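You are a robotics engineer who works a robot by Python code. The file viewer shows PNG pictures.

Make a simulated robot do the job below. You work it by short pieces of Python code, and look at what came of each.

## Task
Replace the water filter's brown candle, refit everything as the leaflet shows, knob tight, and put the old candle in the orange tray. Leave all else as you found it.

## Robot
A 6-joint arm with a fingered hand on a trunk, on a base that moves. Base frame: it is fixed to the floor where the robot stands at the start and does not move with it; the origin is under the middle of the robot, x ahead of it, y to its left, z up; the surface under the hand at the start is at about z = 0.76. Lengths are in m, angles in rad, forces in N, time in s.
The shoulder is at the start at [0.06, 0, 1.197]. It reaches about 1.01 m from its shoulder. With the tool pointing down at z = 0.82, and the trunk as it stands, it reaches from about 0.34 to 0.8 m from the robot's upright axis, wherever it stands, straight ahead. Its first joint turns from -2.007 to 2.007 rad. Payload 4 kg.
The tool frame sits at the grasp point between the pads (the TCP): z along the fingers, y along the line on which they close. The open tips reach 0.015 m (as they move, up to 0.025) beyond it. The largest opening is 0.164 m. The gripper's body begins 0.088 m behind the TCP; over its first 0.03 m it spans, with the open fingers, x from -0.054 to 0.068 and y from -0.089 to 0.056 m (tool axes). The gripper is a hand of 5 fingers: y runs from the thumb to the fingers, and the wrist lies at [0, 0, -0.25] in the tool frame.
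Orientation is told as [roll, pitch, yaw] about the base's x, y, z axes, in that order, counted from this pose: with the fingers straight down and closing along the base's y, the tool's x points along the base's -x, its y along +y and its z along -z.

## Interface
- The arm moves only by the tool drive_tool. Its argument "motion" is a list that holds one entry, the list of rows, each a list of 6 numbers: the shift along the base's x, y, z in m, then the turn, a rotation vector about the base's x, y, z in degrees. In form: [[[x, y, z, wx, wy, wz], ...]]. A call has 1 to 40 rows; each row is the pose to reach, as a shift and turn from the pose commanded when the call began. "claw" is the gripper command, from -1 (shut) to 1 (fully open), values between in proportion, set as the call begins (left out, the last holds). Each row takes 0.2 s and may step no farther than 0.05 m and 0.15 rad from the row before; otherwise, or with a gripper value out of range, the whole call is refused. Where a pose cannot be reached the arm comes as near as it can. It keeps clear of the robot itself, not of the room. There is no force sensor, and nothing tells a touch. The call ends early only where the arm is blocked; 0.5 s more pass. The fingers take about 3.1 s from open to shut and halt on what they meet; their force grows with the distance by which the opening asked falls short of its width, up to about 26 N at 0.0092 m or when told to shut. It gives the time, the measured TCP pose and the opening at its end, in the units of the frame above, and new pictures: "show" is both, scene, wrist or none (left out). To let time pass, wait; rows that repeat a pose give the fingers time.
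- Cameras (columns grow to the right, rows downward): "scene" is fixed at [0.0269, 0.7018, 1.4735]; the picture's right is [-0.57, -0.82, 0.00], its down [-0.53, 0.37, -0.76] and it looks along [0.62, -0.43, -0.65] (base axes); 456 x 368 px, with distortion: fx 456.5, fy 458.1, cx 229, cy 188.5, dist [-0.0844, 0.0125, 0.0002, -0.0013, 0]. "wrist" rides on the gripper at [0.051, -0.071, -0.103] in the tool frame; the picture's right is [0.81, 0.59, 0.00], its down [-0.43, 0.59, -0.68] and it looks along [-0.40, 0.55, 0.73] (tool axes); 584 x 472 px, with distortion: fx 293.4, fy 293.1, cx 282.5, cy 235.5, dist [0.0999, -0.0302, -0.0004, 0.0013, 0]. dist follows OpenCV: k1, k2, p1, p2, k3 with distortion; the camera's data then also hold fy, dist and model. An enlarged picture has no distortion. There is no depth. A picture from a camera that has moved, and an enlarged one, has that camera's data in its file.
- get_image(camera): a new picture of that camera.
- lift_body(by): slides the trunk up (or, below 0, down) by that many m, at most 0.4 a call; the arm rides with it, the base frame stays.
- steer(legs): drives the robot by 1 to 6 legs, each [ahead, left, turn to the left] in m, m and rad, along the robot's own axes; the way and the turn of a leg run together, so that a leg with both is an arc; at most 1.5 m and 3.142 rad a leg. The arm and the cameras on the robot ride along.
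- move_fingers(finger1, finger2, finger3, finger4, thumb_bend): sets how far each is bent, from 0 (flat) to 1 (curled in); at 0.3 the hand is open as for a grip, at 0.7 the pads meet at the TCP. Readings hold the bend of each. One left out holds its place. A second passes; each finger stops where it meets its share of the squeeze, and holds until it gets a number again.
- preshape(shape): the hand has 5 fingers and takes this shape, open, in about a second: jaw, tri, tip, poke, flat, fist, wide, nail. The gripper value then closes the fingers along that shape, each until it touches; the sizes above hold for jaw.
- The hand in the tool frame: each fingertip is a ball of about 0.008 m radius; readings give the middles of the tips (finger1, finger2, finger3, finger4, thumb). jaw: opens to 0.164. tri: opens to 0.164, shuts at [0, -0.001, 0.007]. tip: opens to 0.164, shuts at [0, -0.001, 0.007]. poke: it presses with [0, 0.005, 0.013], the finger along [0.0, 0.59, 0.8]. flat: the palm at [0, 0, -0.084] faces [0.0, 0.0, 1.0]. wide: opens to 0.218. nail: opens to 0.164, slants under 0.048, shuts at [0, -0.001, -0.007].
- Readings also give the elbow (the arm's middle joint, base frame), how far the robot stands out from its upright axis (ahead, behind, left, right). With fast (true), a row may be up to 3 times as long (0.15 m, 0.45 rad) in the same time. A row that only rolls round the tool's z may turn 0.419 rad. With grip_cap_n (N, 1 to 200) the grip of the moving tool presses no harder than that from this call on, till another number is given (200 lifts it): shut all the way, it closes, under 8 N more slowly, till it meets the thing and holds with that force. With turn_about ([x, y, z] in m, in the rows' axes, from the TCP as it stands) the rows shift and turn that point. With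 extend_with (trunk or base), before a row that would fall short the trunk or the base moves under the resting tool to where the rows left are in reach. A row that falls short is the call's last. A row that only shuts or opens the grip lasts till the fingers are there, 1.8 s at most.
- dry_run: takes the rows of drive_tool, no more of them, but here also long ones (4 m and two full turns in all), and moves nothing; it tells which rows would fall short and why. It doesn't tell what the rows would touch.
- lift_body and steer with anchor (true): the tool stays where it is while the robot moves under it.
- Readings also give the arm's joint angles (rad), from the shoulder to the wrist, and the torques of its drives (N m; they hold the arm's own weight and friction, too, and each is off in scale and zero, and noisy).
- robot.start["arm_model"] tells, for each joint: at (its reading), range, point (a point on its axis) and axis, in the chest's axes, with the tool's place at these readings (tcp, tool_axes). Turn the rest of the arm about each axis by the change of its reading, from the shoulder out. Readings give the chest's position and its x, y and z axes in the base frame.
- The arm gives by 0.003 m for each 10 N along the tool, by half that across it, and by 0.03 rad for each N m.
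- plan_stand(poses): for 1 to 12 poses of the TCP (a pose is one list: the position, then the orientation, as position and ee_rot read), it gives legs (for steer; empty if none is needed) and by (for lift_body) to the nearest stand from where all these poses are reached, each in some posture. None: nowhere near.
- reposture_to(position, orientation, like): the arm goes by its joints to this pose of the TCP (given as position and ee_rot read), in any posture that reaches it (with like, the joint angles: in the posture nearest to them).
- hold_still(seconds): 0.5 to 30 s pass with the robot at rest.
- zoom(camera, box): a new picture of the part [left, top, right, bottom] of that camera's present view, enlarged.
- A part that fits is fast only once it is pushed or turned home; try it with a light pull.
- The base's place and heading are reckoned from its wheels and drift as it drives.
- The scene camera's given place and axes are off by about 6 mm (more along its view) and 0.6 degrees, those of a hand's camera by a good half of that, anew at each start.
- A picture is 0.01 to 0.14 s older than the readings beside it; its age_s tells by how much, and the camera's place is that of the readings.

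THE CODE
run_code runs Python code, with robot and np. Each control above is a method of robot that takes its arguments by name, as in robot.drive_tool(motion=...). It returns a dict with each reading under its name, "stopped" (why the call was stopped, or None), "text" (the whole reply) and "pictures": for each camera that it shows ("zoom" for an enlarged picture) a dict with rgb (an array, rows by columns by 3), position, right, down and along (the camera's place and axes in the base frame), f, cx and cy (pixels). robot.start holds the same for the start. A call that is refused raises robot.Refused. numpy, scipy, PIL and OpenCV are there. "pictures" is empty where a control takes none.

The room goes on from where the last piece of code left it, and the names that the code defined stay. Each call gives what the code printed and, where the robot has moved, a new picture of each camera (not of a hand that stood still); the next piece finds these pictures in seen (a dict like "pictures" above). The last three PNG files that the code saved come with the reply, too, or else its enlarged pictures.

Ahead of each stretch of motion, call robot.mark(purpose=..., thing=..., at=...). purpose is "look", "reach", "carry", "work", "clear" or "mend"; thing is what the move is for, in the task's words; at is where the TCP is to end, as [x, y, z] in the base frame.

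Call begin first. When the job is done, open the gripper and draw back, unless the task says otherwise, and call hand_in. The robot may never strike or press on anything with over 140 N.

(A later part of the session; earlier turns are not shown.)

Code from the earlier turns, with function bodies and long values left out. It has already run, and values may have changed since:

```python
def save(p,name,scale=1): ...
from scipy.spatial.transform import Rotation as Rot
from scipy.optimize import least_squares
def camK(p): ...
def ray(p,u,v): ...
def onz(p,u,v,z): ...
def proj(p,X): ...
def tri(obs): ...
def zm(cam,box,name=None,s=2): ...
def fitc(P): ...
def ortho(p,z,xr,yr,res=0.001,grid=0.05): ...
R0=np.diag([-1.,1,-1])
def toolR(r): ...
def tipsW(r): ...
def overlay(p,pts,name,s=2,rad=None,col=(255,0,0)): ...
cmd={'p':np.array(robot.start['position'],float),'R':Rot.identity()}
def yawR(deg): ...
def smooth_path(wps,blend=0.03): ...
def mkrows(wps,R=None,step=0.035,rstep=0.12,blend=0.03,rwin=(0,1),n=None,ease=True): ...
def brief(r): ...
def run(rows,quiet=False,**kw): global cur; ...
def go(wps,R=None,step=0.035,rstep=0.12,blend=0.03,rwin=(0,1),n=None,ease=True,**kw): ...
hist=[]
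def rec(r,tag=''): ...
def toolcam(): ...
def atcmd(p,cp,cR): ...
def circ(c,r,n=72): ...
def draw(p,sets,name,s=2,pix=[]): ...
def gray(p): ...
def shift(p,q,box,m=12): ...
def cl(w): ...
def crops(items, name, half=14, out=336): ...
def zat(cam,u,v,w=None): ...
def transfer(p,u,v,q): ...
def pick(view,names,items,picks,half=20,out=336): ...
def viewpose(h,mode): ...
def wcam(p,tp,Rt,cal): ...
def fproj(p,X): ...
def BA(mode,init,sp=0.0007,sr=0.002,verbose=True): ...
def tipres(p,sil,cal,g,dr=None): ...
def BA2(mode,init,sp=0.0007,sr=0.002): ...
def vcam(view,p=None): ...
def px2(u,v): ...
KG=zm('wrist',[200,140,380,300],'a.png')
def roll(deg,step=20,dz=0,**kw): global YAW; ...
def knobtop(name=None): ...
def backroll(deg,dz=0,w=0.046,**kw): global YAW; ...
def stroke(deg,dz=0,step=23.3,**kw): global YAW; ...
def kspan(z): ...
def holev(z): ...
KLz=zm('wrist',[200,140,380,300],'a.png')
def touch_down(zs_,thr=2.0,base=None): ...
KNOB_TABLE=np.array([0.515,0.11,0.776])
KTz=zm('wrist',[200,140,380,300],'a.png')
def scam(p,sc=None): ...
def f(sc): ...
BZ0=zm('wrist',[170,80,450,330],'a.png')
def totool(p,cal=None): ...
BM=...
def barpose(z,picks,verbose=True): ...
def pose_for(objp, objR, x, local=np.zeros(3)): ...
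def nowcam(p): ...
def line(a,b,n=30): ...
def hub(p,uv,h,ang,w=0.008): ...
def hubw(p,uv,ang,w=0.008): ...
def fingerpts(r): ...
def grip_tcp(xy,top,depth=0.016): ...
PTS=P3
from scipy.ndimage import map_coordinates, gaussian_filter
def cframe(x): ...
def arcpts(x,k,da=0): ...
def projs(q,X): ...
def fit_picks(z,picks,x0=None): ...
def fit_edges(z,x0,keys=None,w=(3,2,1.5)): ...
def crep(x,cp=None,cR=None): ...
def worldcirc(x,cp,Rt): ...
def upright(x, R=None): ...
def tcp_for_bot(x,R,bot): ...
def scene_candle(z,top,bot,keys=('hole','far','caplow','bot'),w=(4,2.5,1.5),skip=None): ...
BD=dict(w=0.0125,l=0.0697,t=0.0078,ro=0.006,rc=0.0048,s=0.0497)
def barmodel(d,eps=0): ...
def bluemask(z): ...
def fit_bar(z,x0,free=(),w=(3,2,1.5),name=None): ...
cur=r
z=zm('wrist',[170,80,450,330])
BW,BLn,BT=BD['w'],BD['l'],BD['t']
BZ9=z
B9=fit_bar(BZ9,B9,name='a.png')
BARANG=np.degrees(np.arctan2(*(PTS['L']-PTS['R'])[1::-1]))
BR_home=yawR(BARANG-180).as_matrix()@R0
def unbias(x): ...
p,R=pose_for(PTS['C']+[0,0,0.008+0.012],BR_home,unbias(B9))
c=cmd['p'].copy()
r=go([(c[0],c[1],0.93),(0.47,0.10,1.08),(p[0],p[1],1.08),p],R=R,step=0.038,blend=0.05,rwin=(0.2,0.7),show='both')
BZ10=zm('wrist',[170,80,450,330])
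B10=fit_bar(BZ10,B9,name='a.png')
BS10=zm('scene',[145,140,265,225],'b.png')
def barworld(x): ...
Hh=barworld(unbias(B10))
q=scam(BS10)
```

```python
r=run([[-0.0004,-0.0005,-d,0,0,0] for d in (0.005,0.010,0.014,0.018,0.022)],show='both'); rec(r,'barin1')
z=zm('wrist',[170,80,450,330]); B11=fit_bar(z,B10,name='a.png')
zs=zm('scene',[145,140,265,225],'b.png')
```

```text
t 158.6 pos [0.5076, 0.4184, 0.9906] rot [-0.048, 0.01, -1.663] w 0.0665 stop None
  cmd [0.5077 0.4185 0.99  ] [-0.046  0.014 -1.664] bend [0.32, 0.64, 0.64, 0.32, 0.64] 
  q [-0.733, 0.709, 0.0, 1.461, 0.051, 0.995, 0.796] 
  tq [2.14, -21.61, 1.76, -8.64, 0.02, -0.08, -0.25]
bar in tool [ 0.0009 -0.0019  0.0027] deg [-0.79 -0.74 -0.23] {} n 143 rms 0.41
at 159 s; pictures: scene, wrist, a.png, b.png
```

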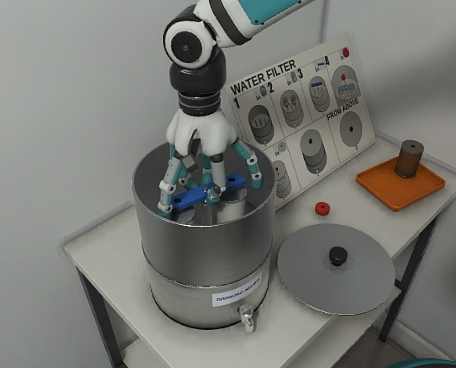

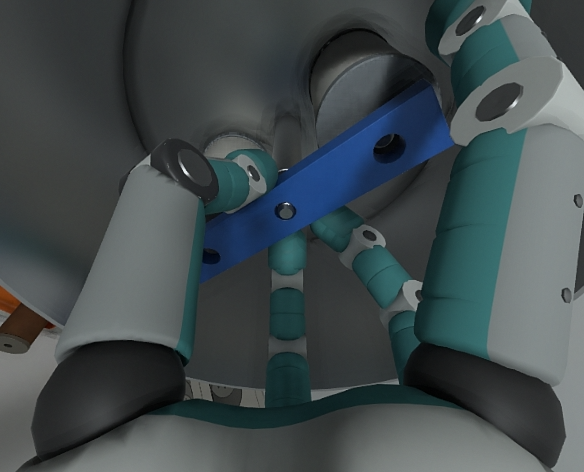

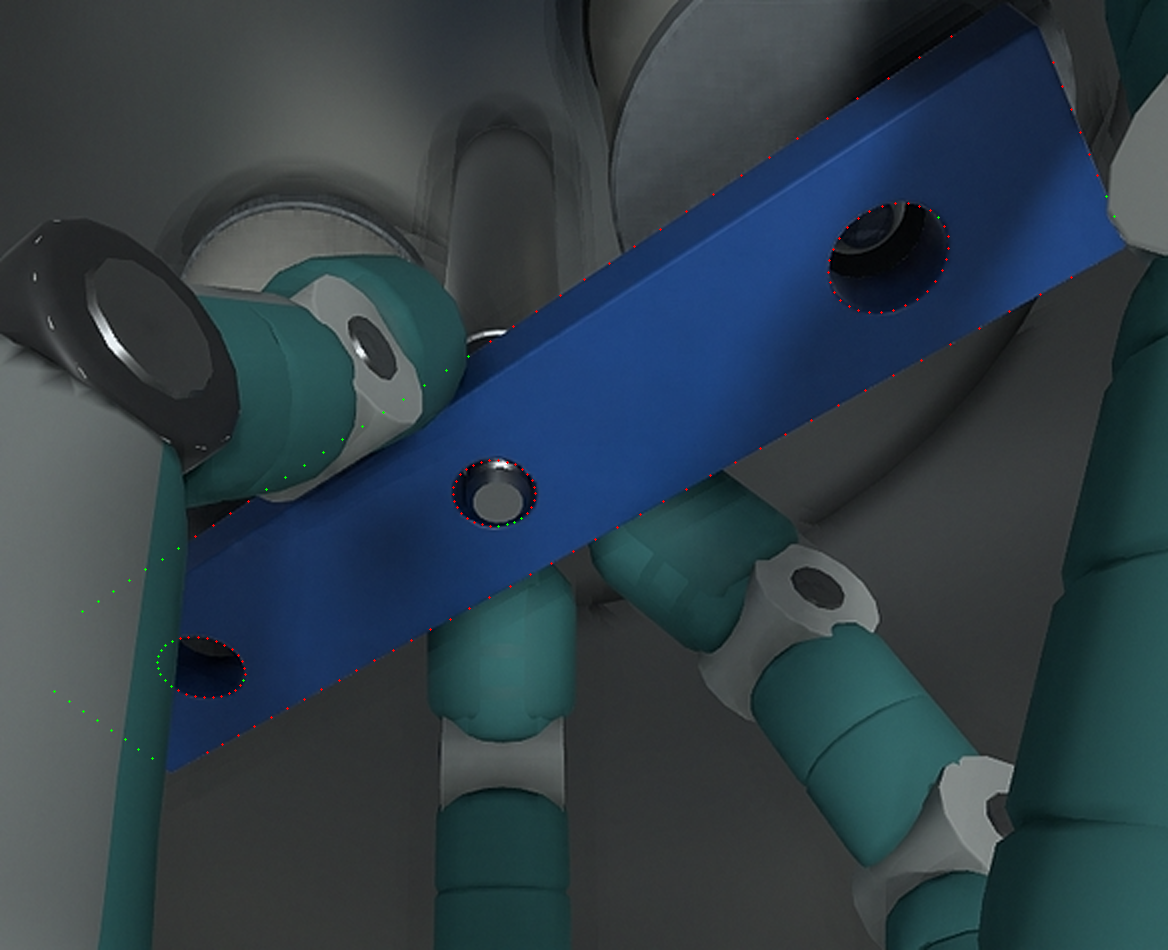

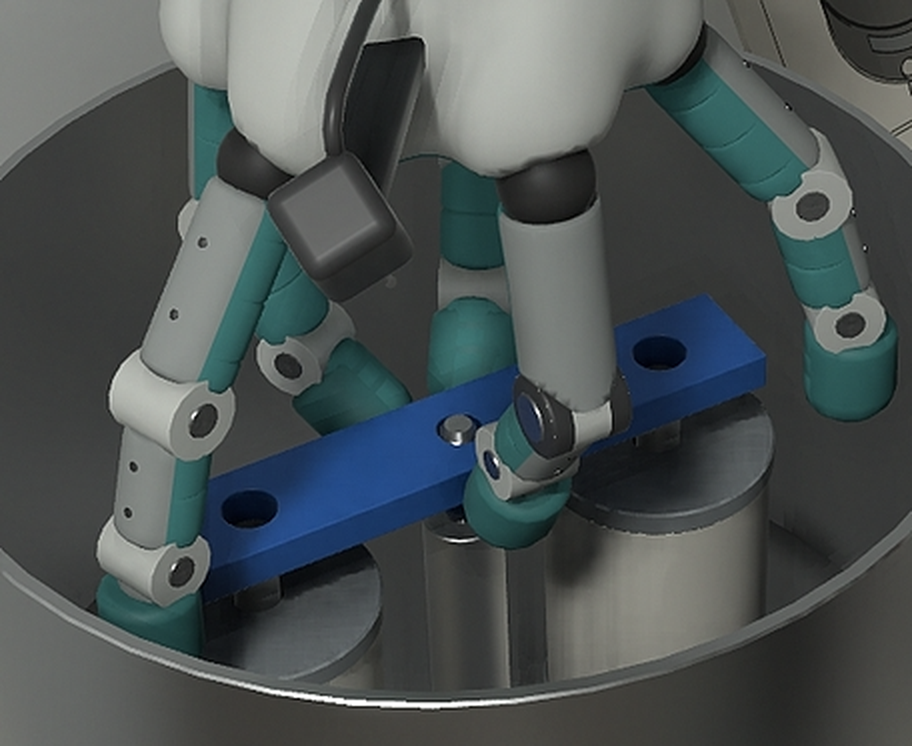

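```python
r=run([[0,0,-d,0,0,0] for d in (0.004,0.008,0.012,0.015,0.0172)],show='both'); rec(r,'barin2')
z=zm('wrist',[170,80,450,330]); B12=fit_bar(z,B11,w=(4,3,2),name='a.png')
zs=zm('scene',[145,150,265,235],'b.png')
```

```text
t 159.9 pos [0.5071, 0.4173, 0.975] rot [-0.047, 0.01, -1.663] w 0.0665 stop None
  cmd [0.5077 0.4185 0.9728] [-0.046  0.014 -1.664] bend [0.32, 0.64, 0.64, 0.32, 0.64] 
  q [-0.733, 0.733, 0.0, 1.468, 0.052, 0.963, 0.792] 
  tq [1.26, -21.03, 2.48, -7.64, 0.01, -0.16, -0.08]
bar in tool [ 0.0009 -0.0019  0.0025] deg [-1.34 -0.67 -0.09] {} n 127 rms 0.69
at 160 s; pictures: scene, wrist, a.png, b.png
```

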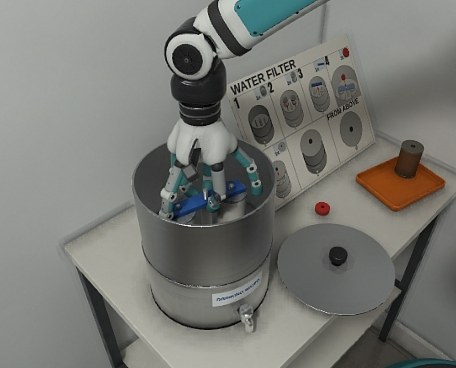

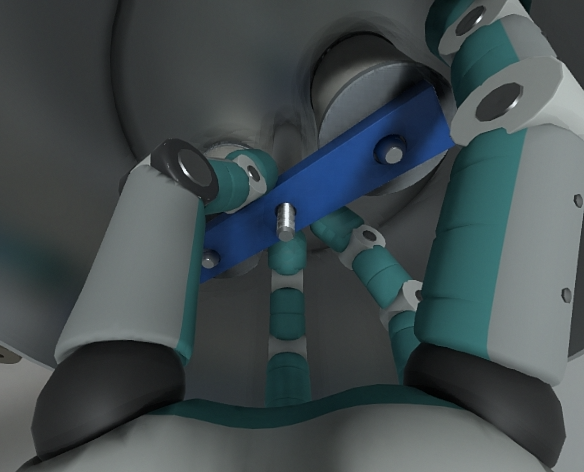

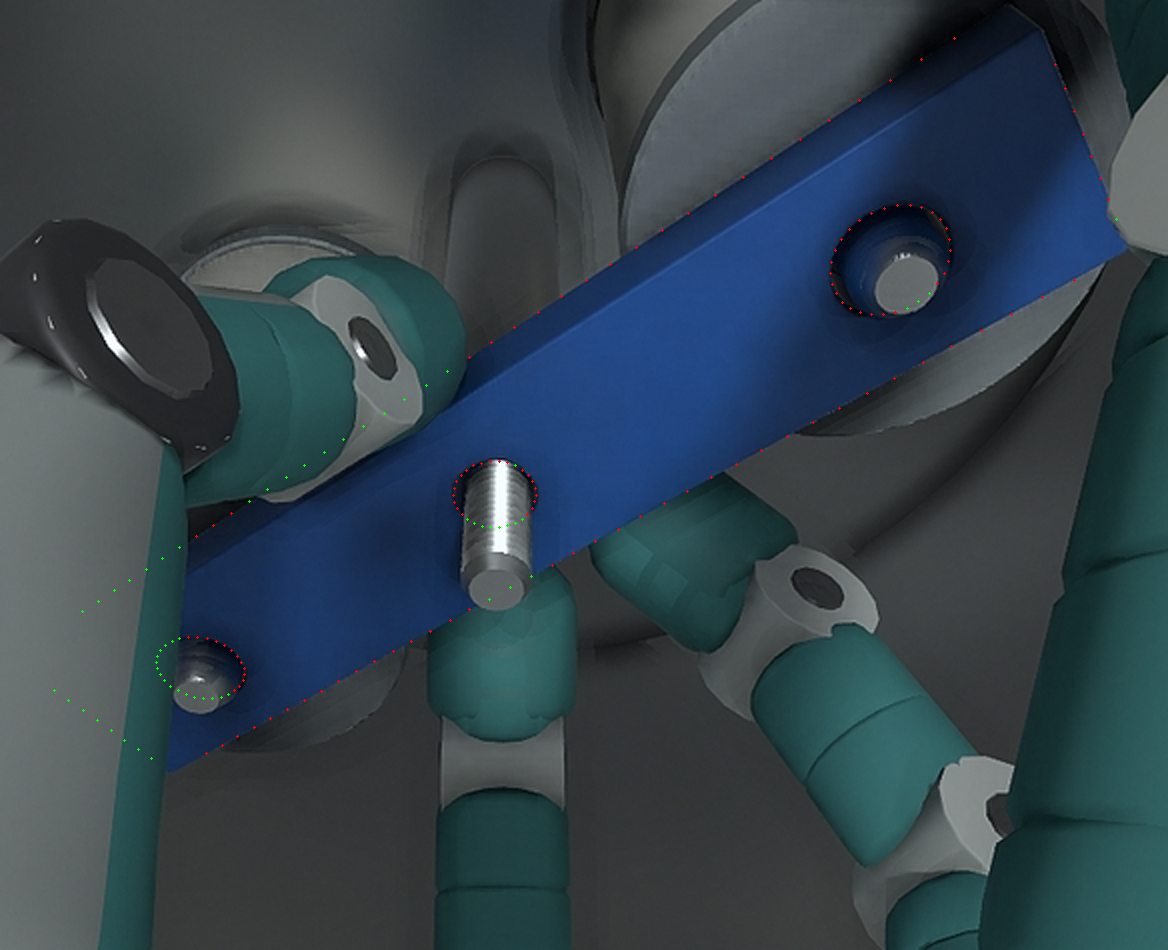

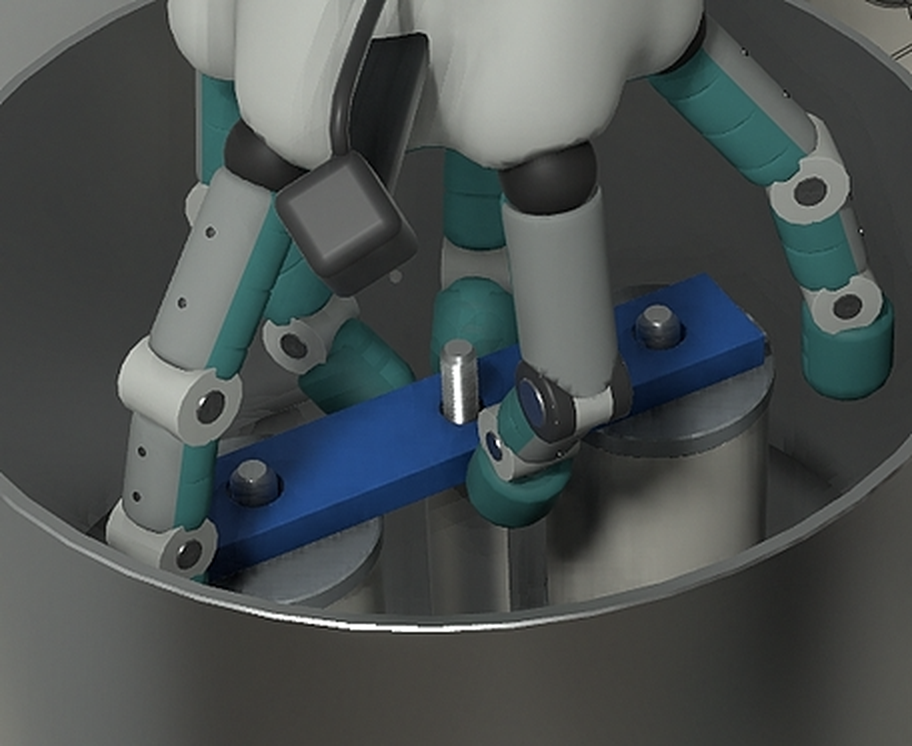

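```python
robot.mark(purpose='clear',thing='blue bar',at=list(cmd['p']+[0,0,0.1]))
r=robot.move_fingers(finger2=0.58,finger3=0.58,thumb_bend=0.595); cur=r; print(r['fingertips'])
c=cmd['p'].copy()
r=go([c+[0,0,0.05]],step=0.022,quiet=True)
robot.mark(purpose='reach',thing='red knob',at=list(KNOB_TABLE))
r=go([(c[0],c[1],1.085),(0.515,0.11,1.085),KNOB_TABLE+[0,0,0.03]],R=yawR(0),step=0.04,rstep=0.145,blend=0.05,rwin=(0.08,0.7),claw=cl(0.056),show='both'); YAW=0; rec(r,'k2over'); print(r['fingertips'])
KP0=zm('wrist',[200,100,380,260],'a.png')
zs=zm('scene',[140,160,270,240],'b.png')
```

```text
[[0.0825, -0.0265, 0.0073], [0.0173, 0.023, 0.0069], [-0.017, 0.0231, 0.0077], [-0.0812, -0.026, 0.0076], [-0.0003, -0.0311, 0.0067]]
t 167.4 pos [0.5132, 0.1081, 0.8076] rot [-0.004, -0.003, -0.003] w 0.0553 stop None
  cmd [0.515 0.11  0.806] [0. 0. 0.] bend [0.56, 0.56, 0.56, 0.56, 0.56] 
  q [-0.234, 0.782, 0.0, 1.976, -0.003, 0.38, -1.333] 
  tq [2.07, -17.81, 1.82, -4.92, -0.26, -0.16, -0.21]
[[0.0345, -0.0121, 0.0066], [0.0209, 0.0296, 0.0068], [-0.0213, 0.0291, 0.007], [-0.0349, -0.0114, 0.007], [0.0003, -0.0359, 0.0072]]
at 167 s; pictures: scene, wrist, a.png, b.png
```

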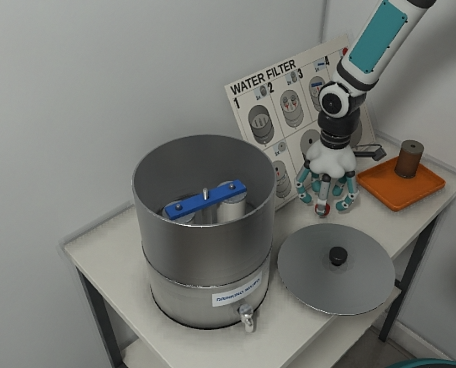

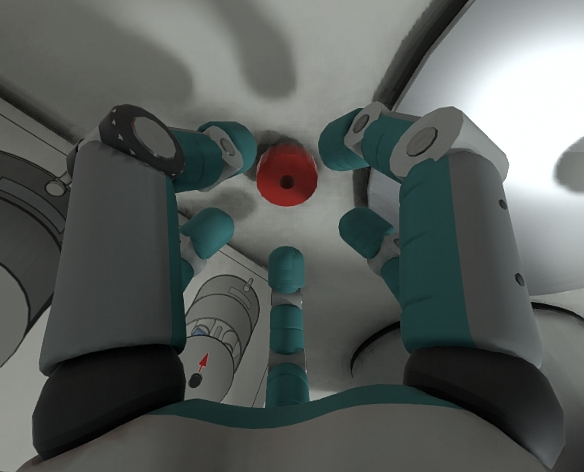

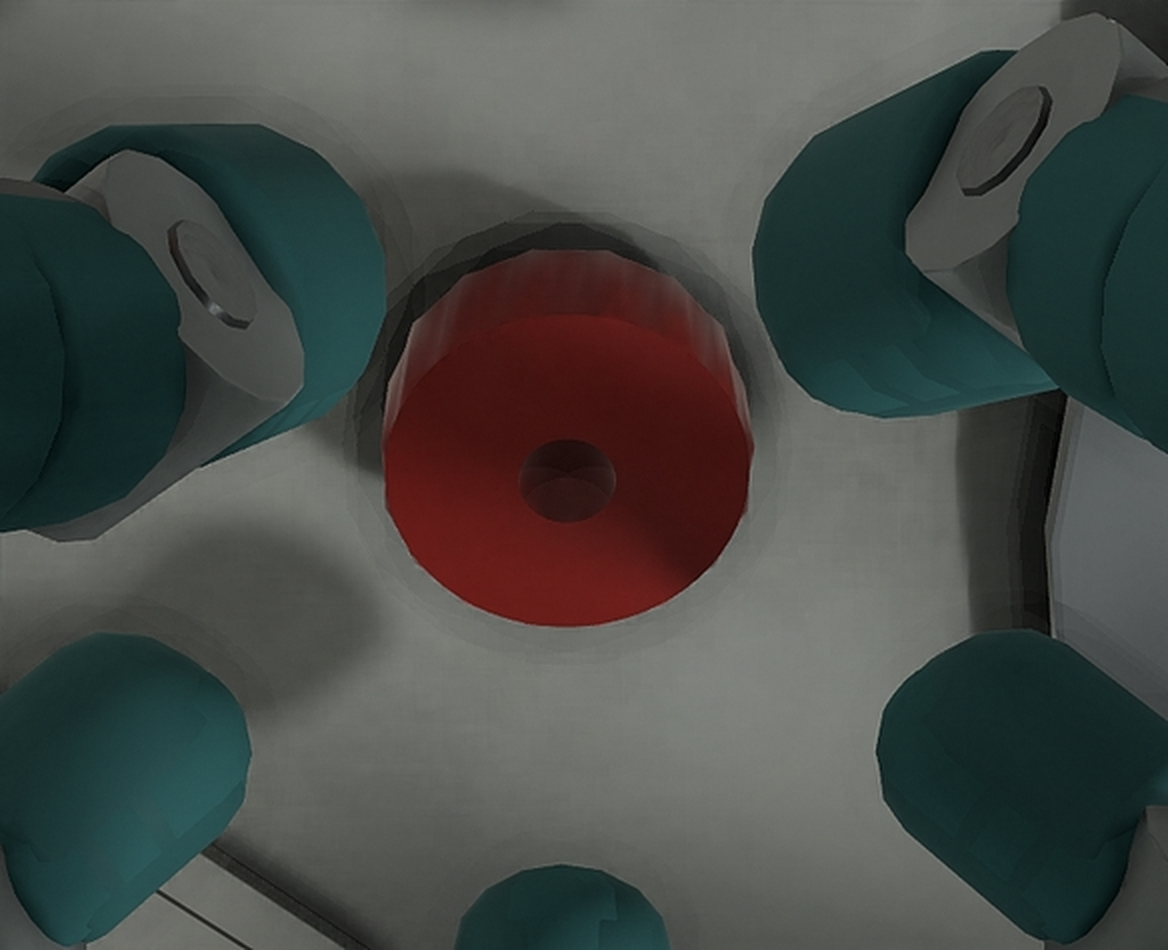

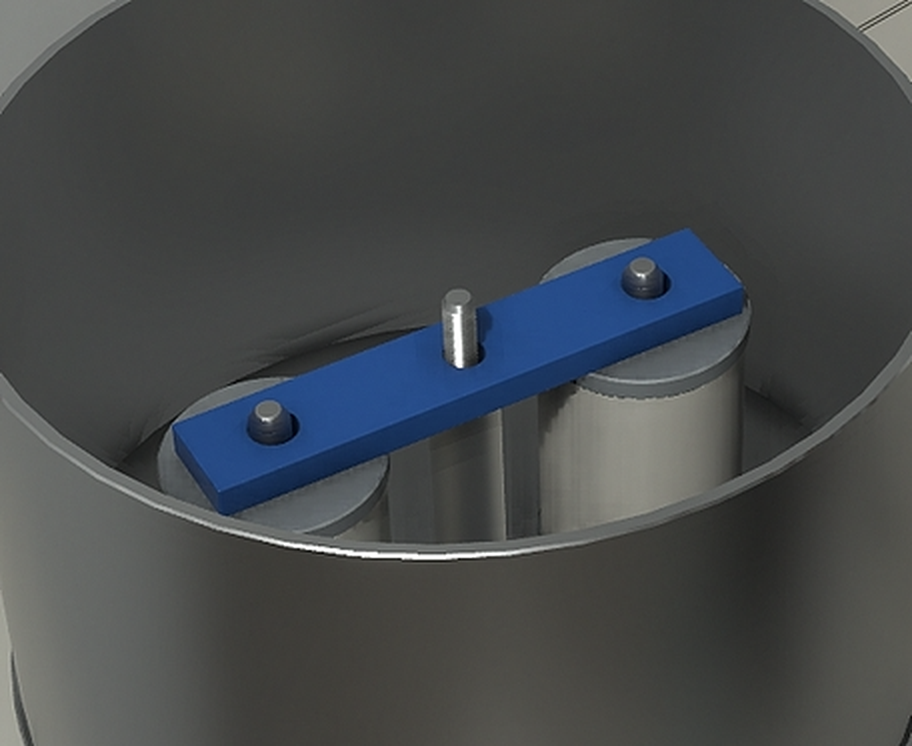

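```python
KC=onz(nowcam(KP0),*px2(567.5,480),0.7753); print(KC)
print('earlier, in tool',onz(totool(KTz),*px2(555,460),0.0007),onz(totool(KG),*px2(558.5,459),0.0005))
tgt=np.array([KC[0],KC[1],0.7757]); assert np.linalg.norm(tgt-KNOB_TABLE)<0.004
r=go([tgt],step=0.012,claw=cl(0.05),quiet=True)
r=run([[0]*6]*2,claw=-1,grip_cap_n=200,show='both'); rec(r,'k2grip'); print(r['fingertips'])
KP1=zm('wrist',[200,140,380,300],'a.png')
```

```text
[0.5144928  0.11049177 0.7753    ]
earlier, in tool [-4.97810071e-04 -6.85897536e-05  7.00000000e-04] [-0.00012562 -0.00012171  0.0005    ]
t 170.3 pos [0.514, 0.1093, 0.7776] rot [-0.004, -0.003, -0.003] w 0.0293 stop None
  cmd [0.5145 0.1105 0.7757] [0. 0. 0.] bend [0.64, 0.64, 0.64, 0.64, 0.63] 
  q [-0.236, 0.866, 0.0, 1.939, -0.005, 0.332, -1.33] 
  tq [2.15, -19.25, 2.24, -5.05, -0.14, -0.22, -0.18]
[[0.0199, -0.007, 0.0058], [0.0123, 0.017, 0.0061], [-0.0127, 0.0172, 0.0063], [-0.0204, -0.0065, 0.0064], [-0.0001, -0.0228, 0.0061]]
at 170 s; pictures: scene, wrist, a.png
```

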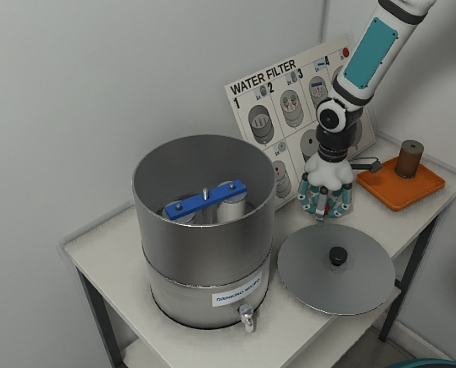

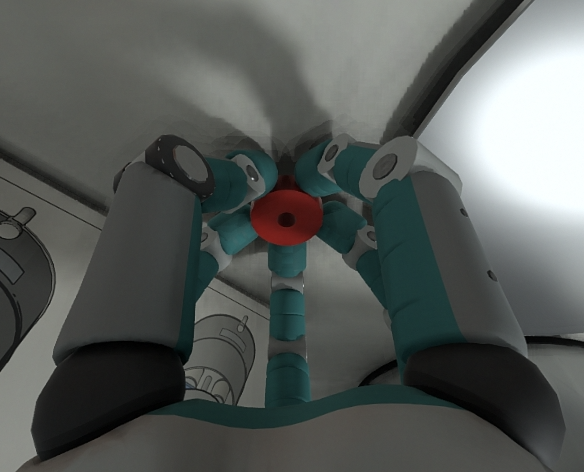

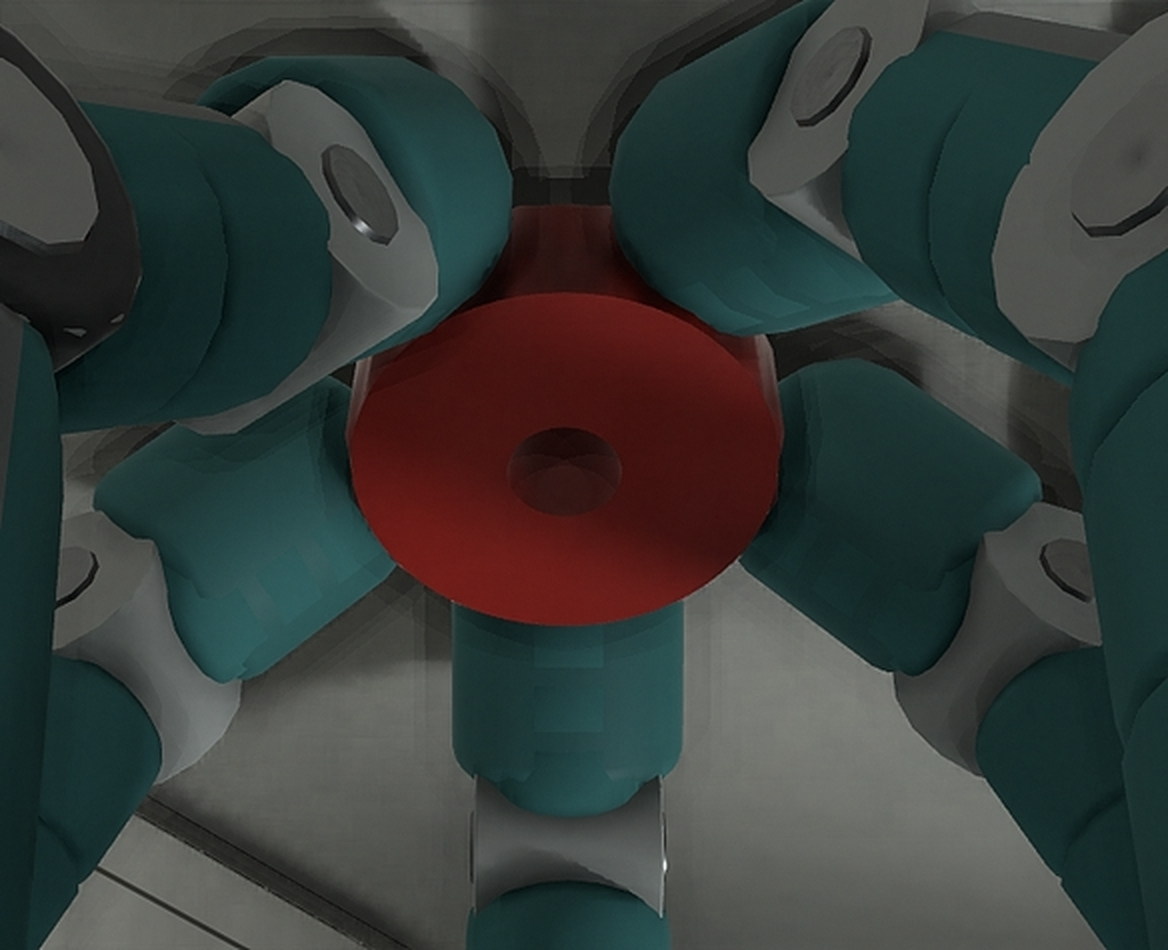

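```python
robot.mark(purpose='carry',thing='red knob',at=[0.506,0.4202,0.994])
c=cmd['p'].copy()
r=go([(c[0],c[1],1.085),(0.506,0.4202,1.085),(0.506,0.4202,1.018)],R=yawR(120),step=0.04,rstep=0.145,blend=0.06,rwin=(0.2,0.95),show='both'); YAW=120; rec(r,'k2hover'); print(r['fingertips'])
KP2=zm('wrist',[200,140,380,300],'a.png')
KS2=zm('scene',[160,145,250,220],'b.png')
```

```text
t 176.0 pos [0.5052, 0.4206, 1.0206] rot [0.0, -0.002, 2.097] w 0.0293 stop None
  cmd [0.506  0.4202 1.018 ] [0.    0.    2.094] bend [0.64, 0.64, 0.64, 0.64, 0.63] 
  q [-0.754, 0.651, 0.0, 1.48, 0.003, 1.007, -2.915] 
  tq [2.13, -20.91, 1.83, -8.77, -0.07, -0.28, -0.15]
[[0.0199, -0.007, 0.0058], [0.0123, 0.017, 0.0061], [-0.0127, 0.0172, 0.0063], [-0.0204, -0.0065, 0.0064], [0.0003, -0.0219, 0.006]]
at 176 s; pictures: scene, wrist, a.png, b.png
```

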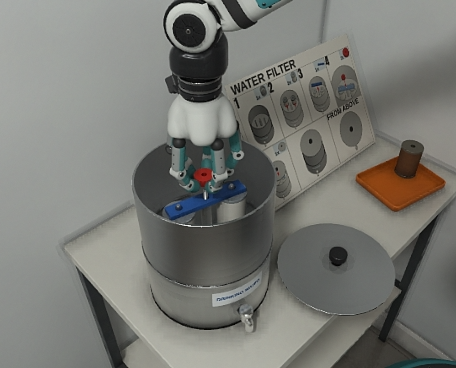

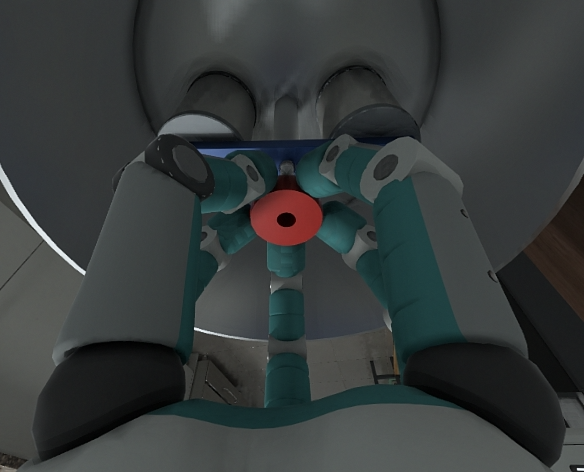

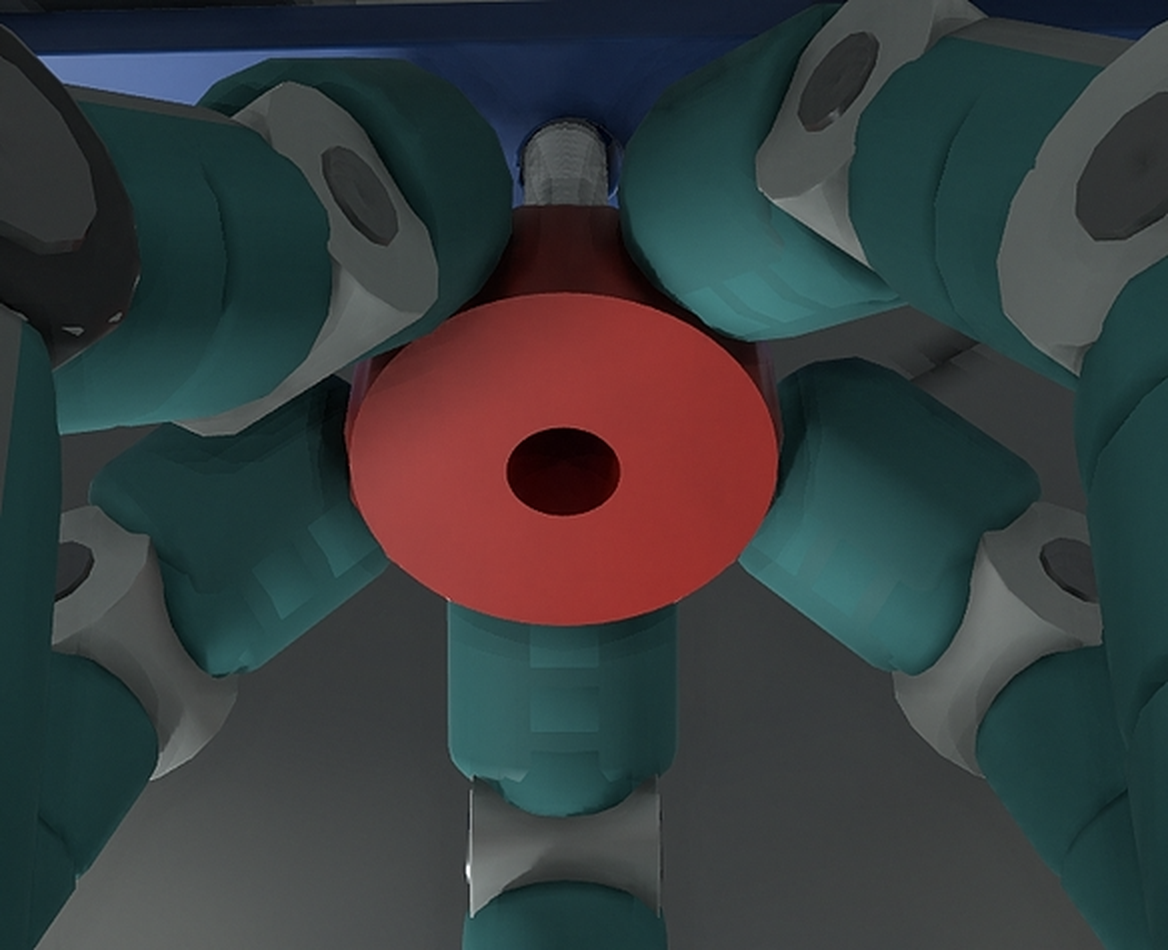

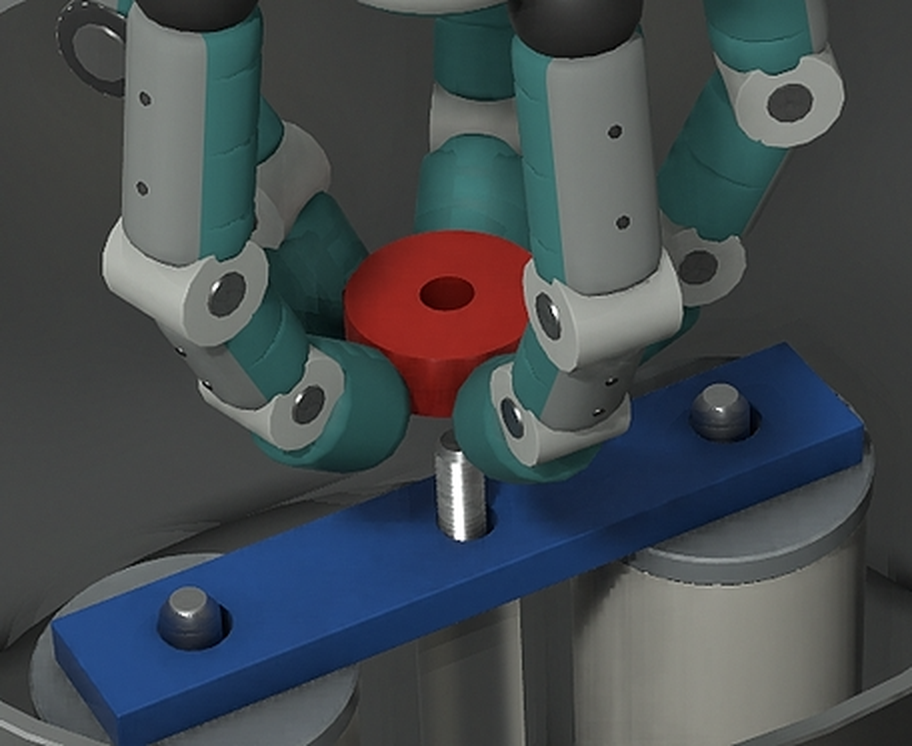

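```python
def knobfit(z,picks,x0=None):
    q=totool(z); im=gaussian_filter(np.sqrt(z['rgb'].astype(float)),(0.7,0.7,0))
    def pts(x,da=0):
        R=Rot.from_rotvec([x[3],x[4],0]).as_matrix(); c=lambda r,a:x[:3]+np.c_[r*np.cos(np.radians(a+da)),r*np.sin(np.radians(a+da)),0*a]@R.T
        return np.vstack([c(0.00425,np.r_[0:360:10.]),c(0.0165,np.r_[0:360:4.])])
    x=np.r_[onz(q,*px2(*picks),0.0),0,0]
    for ww in (5,3,2,1.5):
        uv=projs(q,pts(x)); t=projs(q,pts(x,0.3))-uv; n=np.c_[t[:,1],-t[:,0]]; n/=np.linalg.norm(n,axis=1)[:,None]
        s=np.arange(-ww,ww+.01,0.1); Pq=uv[:,None]+n[:,None]*s[None,:,None]
        sm=lambda Pq:map_coordinates(im[...,0],[Pq[...,1],Pq[...,0]],order=3,mode='nearest')
        g=np.abs(sm(Pq+0.5*n[:,None])-sm(Pq-0.5*n[:,None])); i=g.argmax(1); E=uv+n*s[i][:,None]; ok=(i>0)&(i<len(s)-1)&(g.max(1)>0.3)
        s_=least_squares(lambda x:(((projs(q,pts(x))-E)*n).sum(1))[ok],x,x_scale=1e-3,loss='soft_l1',f_scale=0.3); x=s_.x
    print('knob in tool',np.round(x[:3],4),np.round(np.degrees(x[3:]),2),ok.sum(),round(float(np.sqrt(np.mean(s_.fun**2))),2)); return x
kf0=knobfit(KG,(558.5,459)); kf1=knobfit(KLz,(556,454)); kf2=knobfit(KP2,(563.5,471.5))
Rt=cmd['R'].as_matrix()@R0; Kw=cmd['p']+Rt@kf2[:3]; print('wrist-based',Kw-PTS['C'])
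q=scam(KS2); print('scene px err',np.array([446.5,293.5])-((fproj(q,Kw)+.5)*2-.5),'stud axis u',(fproj(q,PTS['C']-[0,0,0.01])+.5)*2-.5,'mm/px',0.72/q['f']/2*1e3)
print('wrist stud pred',(fproj(nowcam(KP2),PTS['C']-[0,0,0.0178])+.5)*2-.5)
draw(nowcam(KP2),[circ(PTS['C']-[0,0,0.018],0.004,36)],'a.png')
```

```text
knob in tool [-0.0011  0.0012  0.0023] [ 0.45 -0.14] 115 0.48
knob in tool [-0.0014  0.0012  0.0032] [ 0.31 -0.2 ] 101 0.5
knob in tool [-0.0005  0.001   0.0003] [-0.55  0.01] 123 0.46
wrist-based [-1.27884308e-03  4.48859789e-05  2.83787725e-02]
scene px err [ -7.41055566 -14.80037381] stud axis u [458.97174584 483.70136763] mm/px 0.15851349566289463
wrist stud pred [560.04631899 154.6031062 ]
at 176 s; pictures: a.png
```

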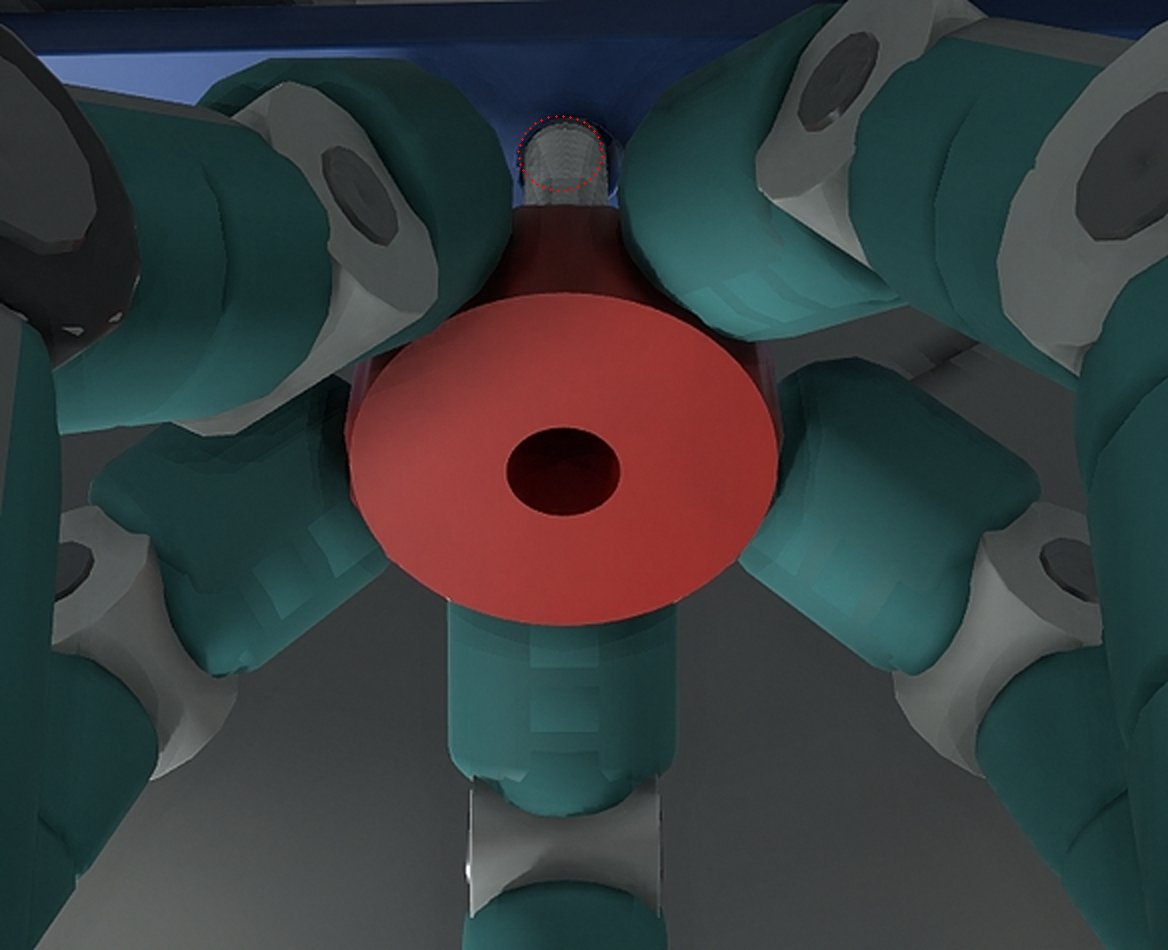

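```python
c=cmd['p'].copy()
r=run([[-0.0008,-0.0002,z_-c[2],0,0,0] for z_ in (1.012,1.007,1.004,1.001,0.998)],show='wrist'); t0=r['joint torques'][1]
print(shift(KPfull:=hist[-1]['r']['pictures']['wrist'],r['pictures']['wrist'],(268,205,305,240),6))
z=zm('wrist',[200,140,380,300],'c.png')
assert abs(shift(KPfull,r['pictures']['wrist'],(262,222,312,250),6)[1])<1.0
c=cmd['p'].copy()
r=run([[0,0,z_-c[2],0,0,0] for z_ in (0.995,0.9925,0.991)],show='both'); rec(r,'k2on')
z=zm('wrist',[200,140,380,300],'a.png')
zs=zm('scene',[160,155,250,230],'b.png'); print(holev(zs))
```

```text
t 177.5 pos [0.5045, 0.4208, 0.9988] rot [0.0, -0.002, 2.097] w 0.0296 stop None
  cmd [0.5052 0.42   0.998 ] [0.    0.    2.094] bend [0.64, 0.64, 0.64, 0.64, 0.63] 
  q [-0.756, 0.681, 0.0, 1.487, 0.002, 0.972, -2.913] 
  tq [0.58, -20.6, 1.51, -9.13, -0.02, -0.35, -0.17]
[-0.01 -0.09  1.  ]
t 178.2 pos [0.5034, 0.4192, 0.9935] rot [-0.002, -0.002, 2.097] w 0.0297 stop None
  cmd [0.5052 0.42   0.991 ] [0.    0.    2.094] bend [0.64, 0.64, 0.64, 0.64, 0.63] 
  q [-0.754, 0.688, 0.0, 1.492, 0.002, 0.958, -2.915] 
  tq [2.68, -20.08, 2.1, -8.41, -0.16, -0.36, -0.19]
149.80541871921181
at 178 s; pictures: scene, wrist, c.png, a.png, b.png
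```

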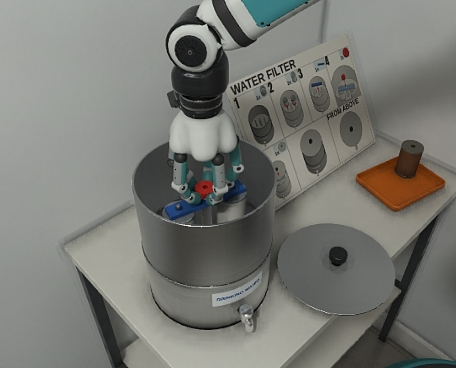

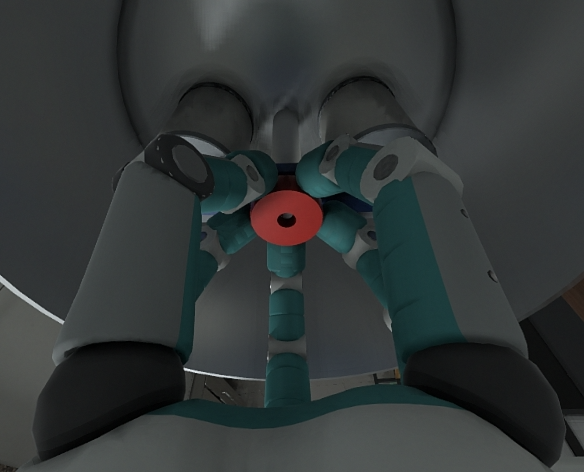

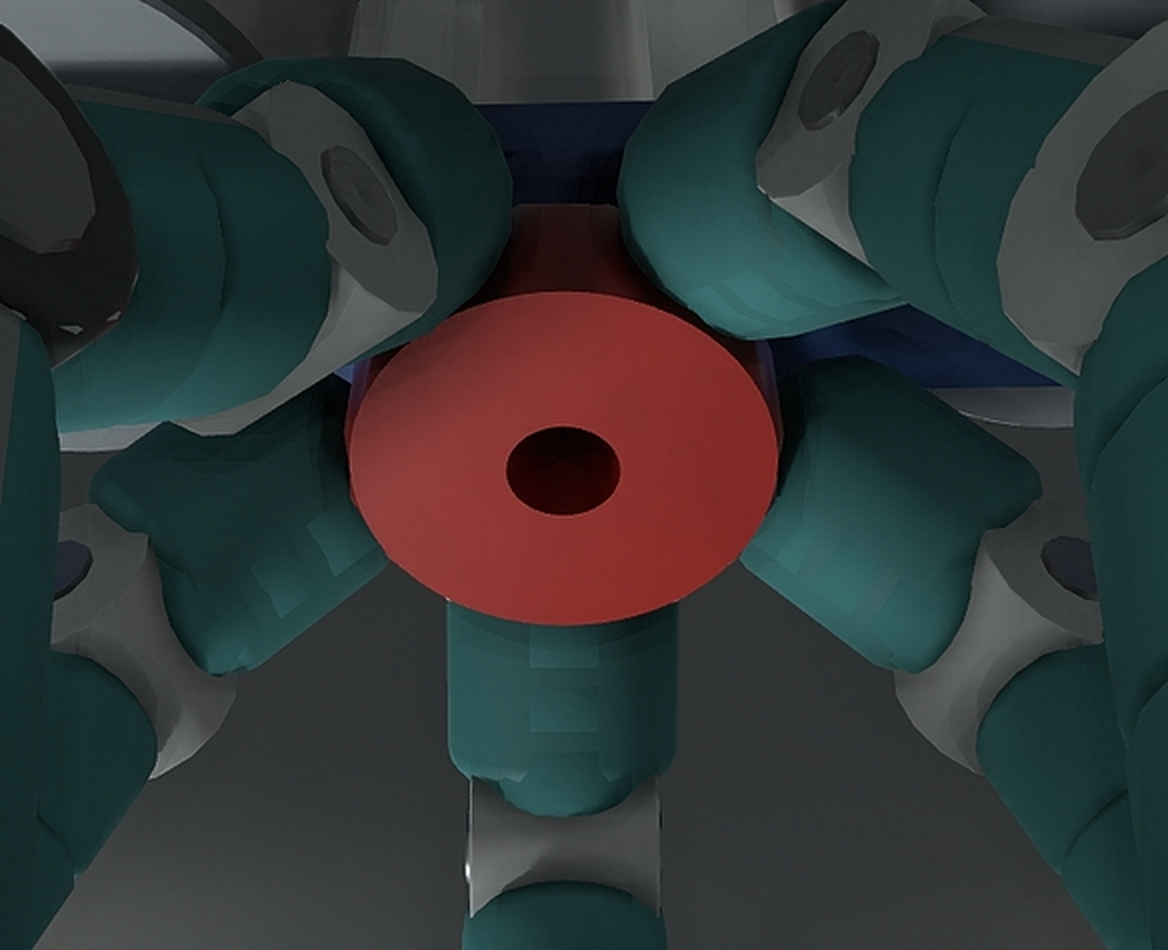

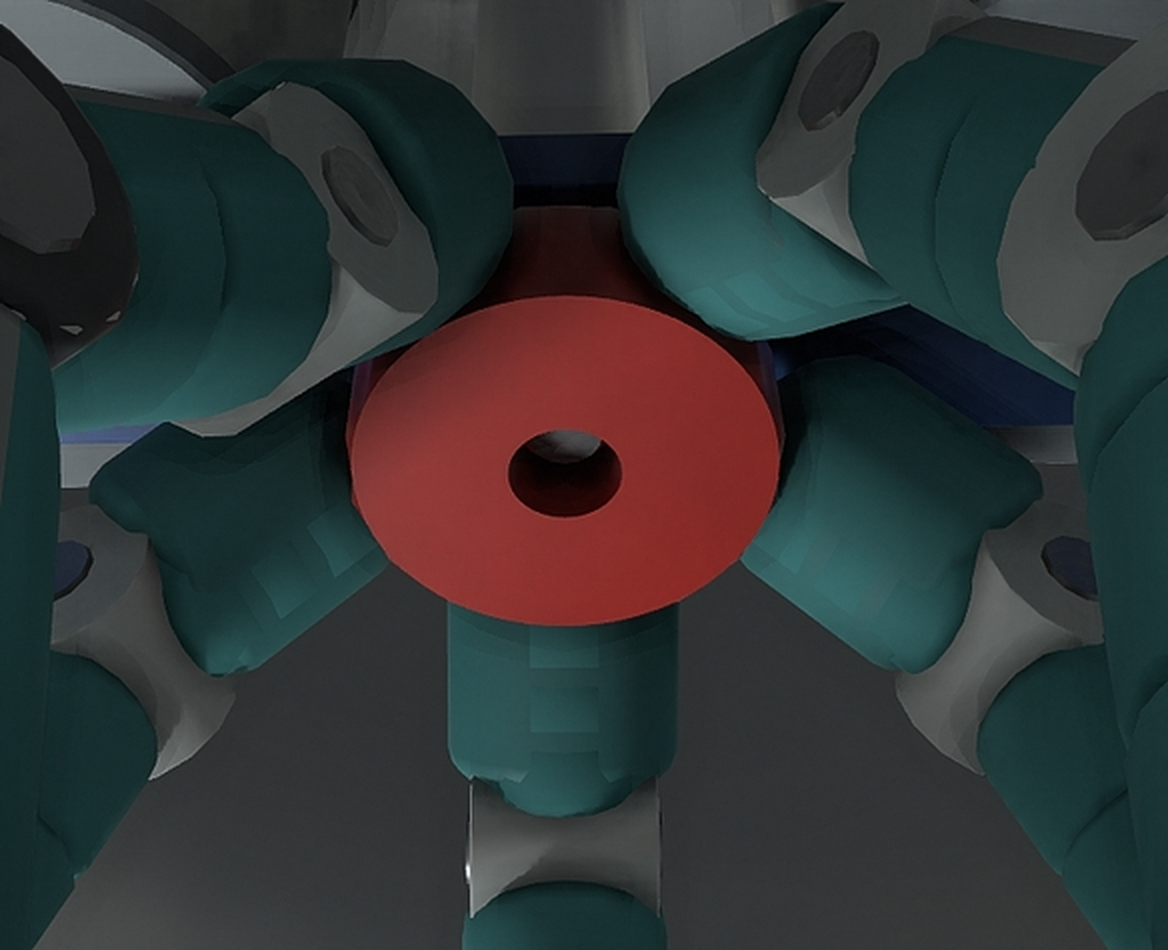

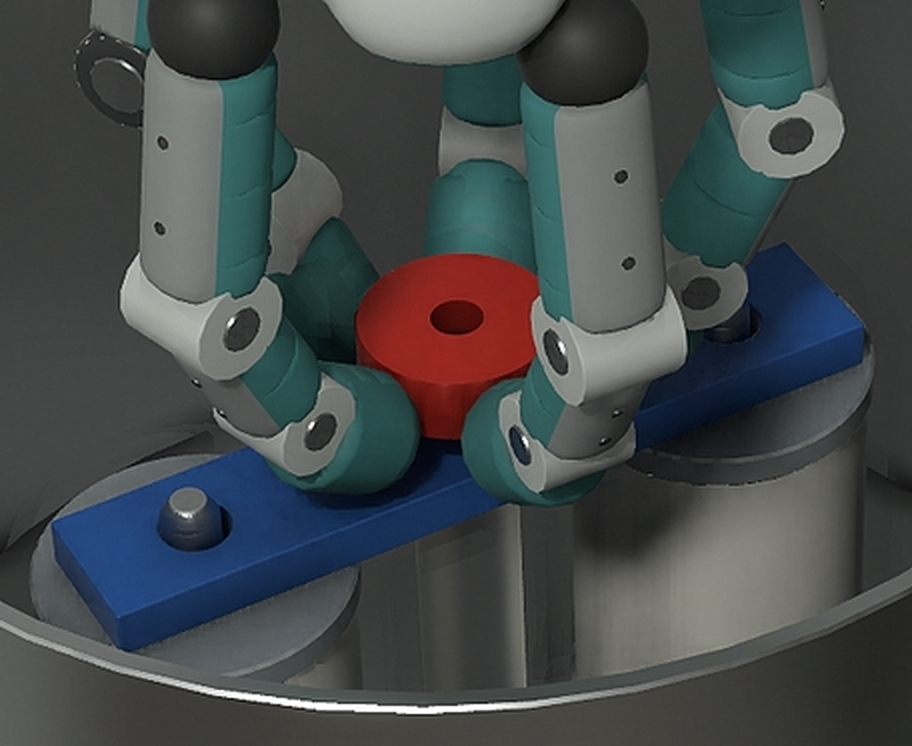

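```python
robot.mark(purpose='work',thing='red knob',at=[0.506,0.4202,0.989])
deg=-333; d0=-8; n=15
rows=[[0.0005,0.0002,-0.001,0,0,d0]]+[[0.0005,0.0002,-0.001,0,0,d0+(deg-d0)*i/n] for i in range(1,n+1)]
r=run(rows,show='both'); YAW+=deg; rec(r,'kt1'); print(r['fingertips'])
z=zm('wrist',[200,140,380,300],'a.png')
zs=zm('scene',[160,155,250,230],'b.png')
```

```text
t 181.8 pos [0.5052, 0.4189, 0.9926] rot [-0.002, -0.003, 2.566] w 0.03 stop None
  cmd [0.5057 0.4202 0.99  ] [0.    0.    2.566] bend [0.64, 0.64, 0.64, 0.64, 0.63] 
  q [-0.754, 0.691, 0.0, 1.489, 0.003, 0.96, 2.899] 
  tq [0.66, -19.83, 1.74, -7.91, 0.16, -0.55, -0.11]
[[0.0199, -0.0069, 0.0063], [0.0114, 0.0173, 0.0047], [-0.0124, 0.0164, 0.0052], [-0.0195, -0.0059, 0.0058], [0.0003, -0.0219, 0.006]]
at 182 s; pictures: scene, wrist, a.png, b.png
```

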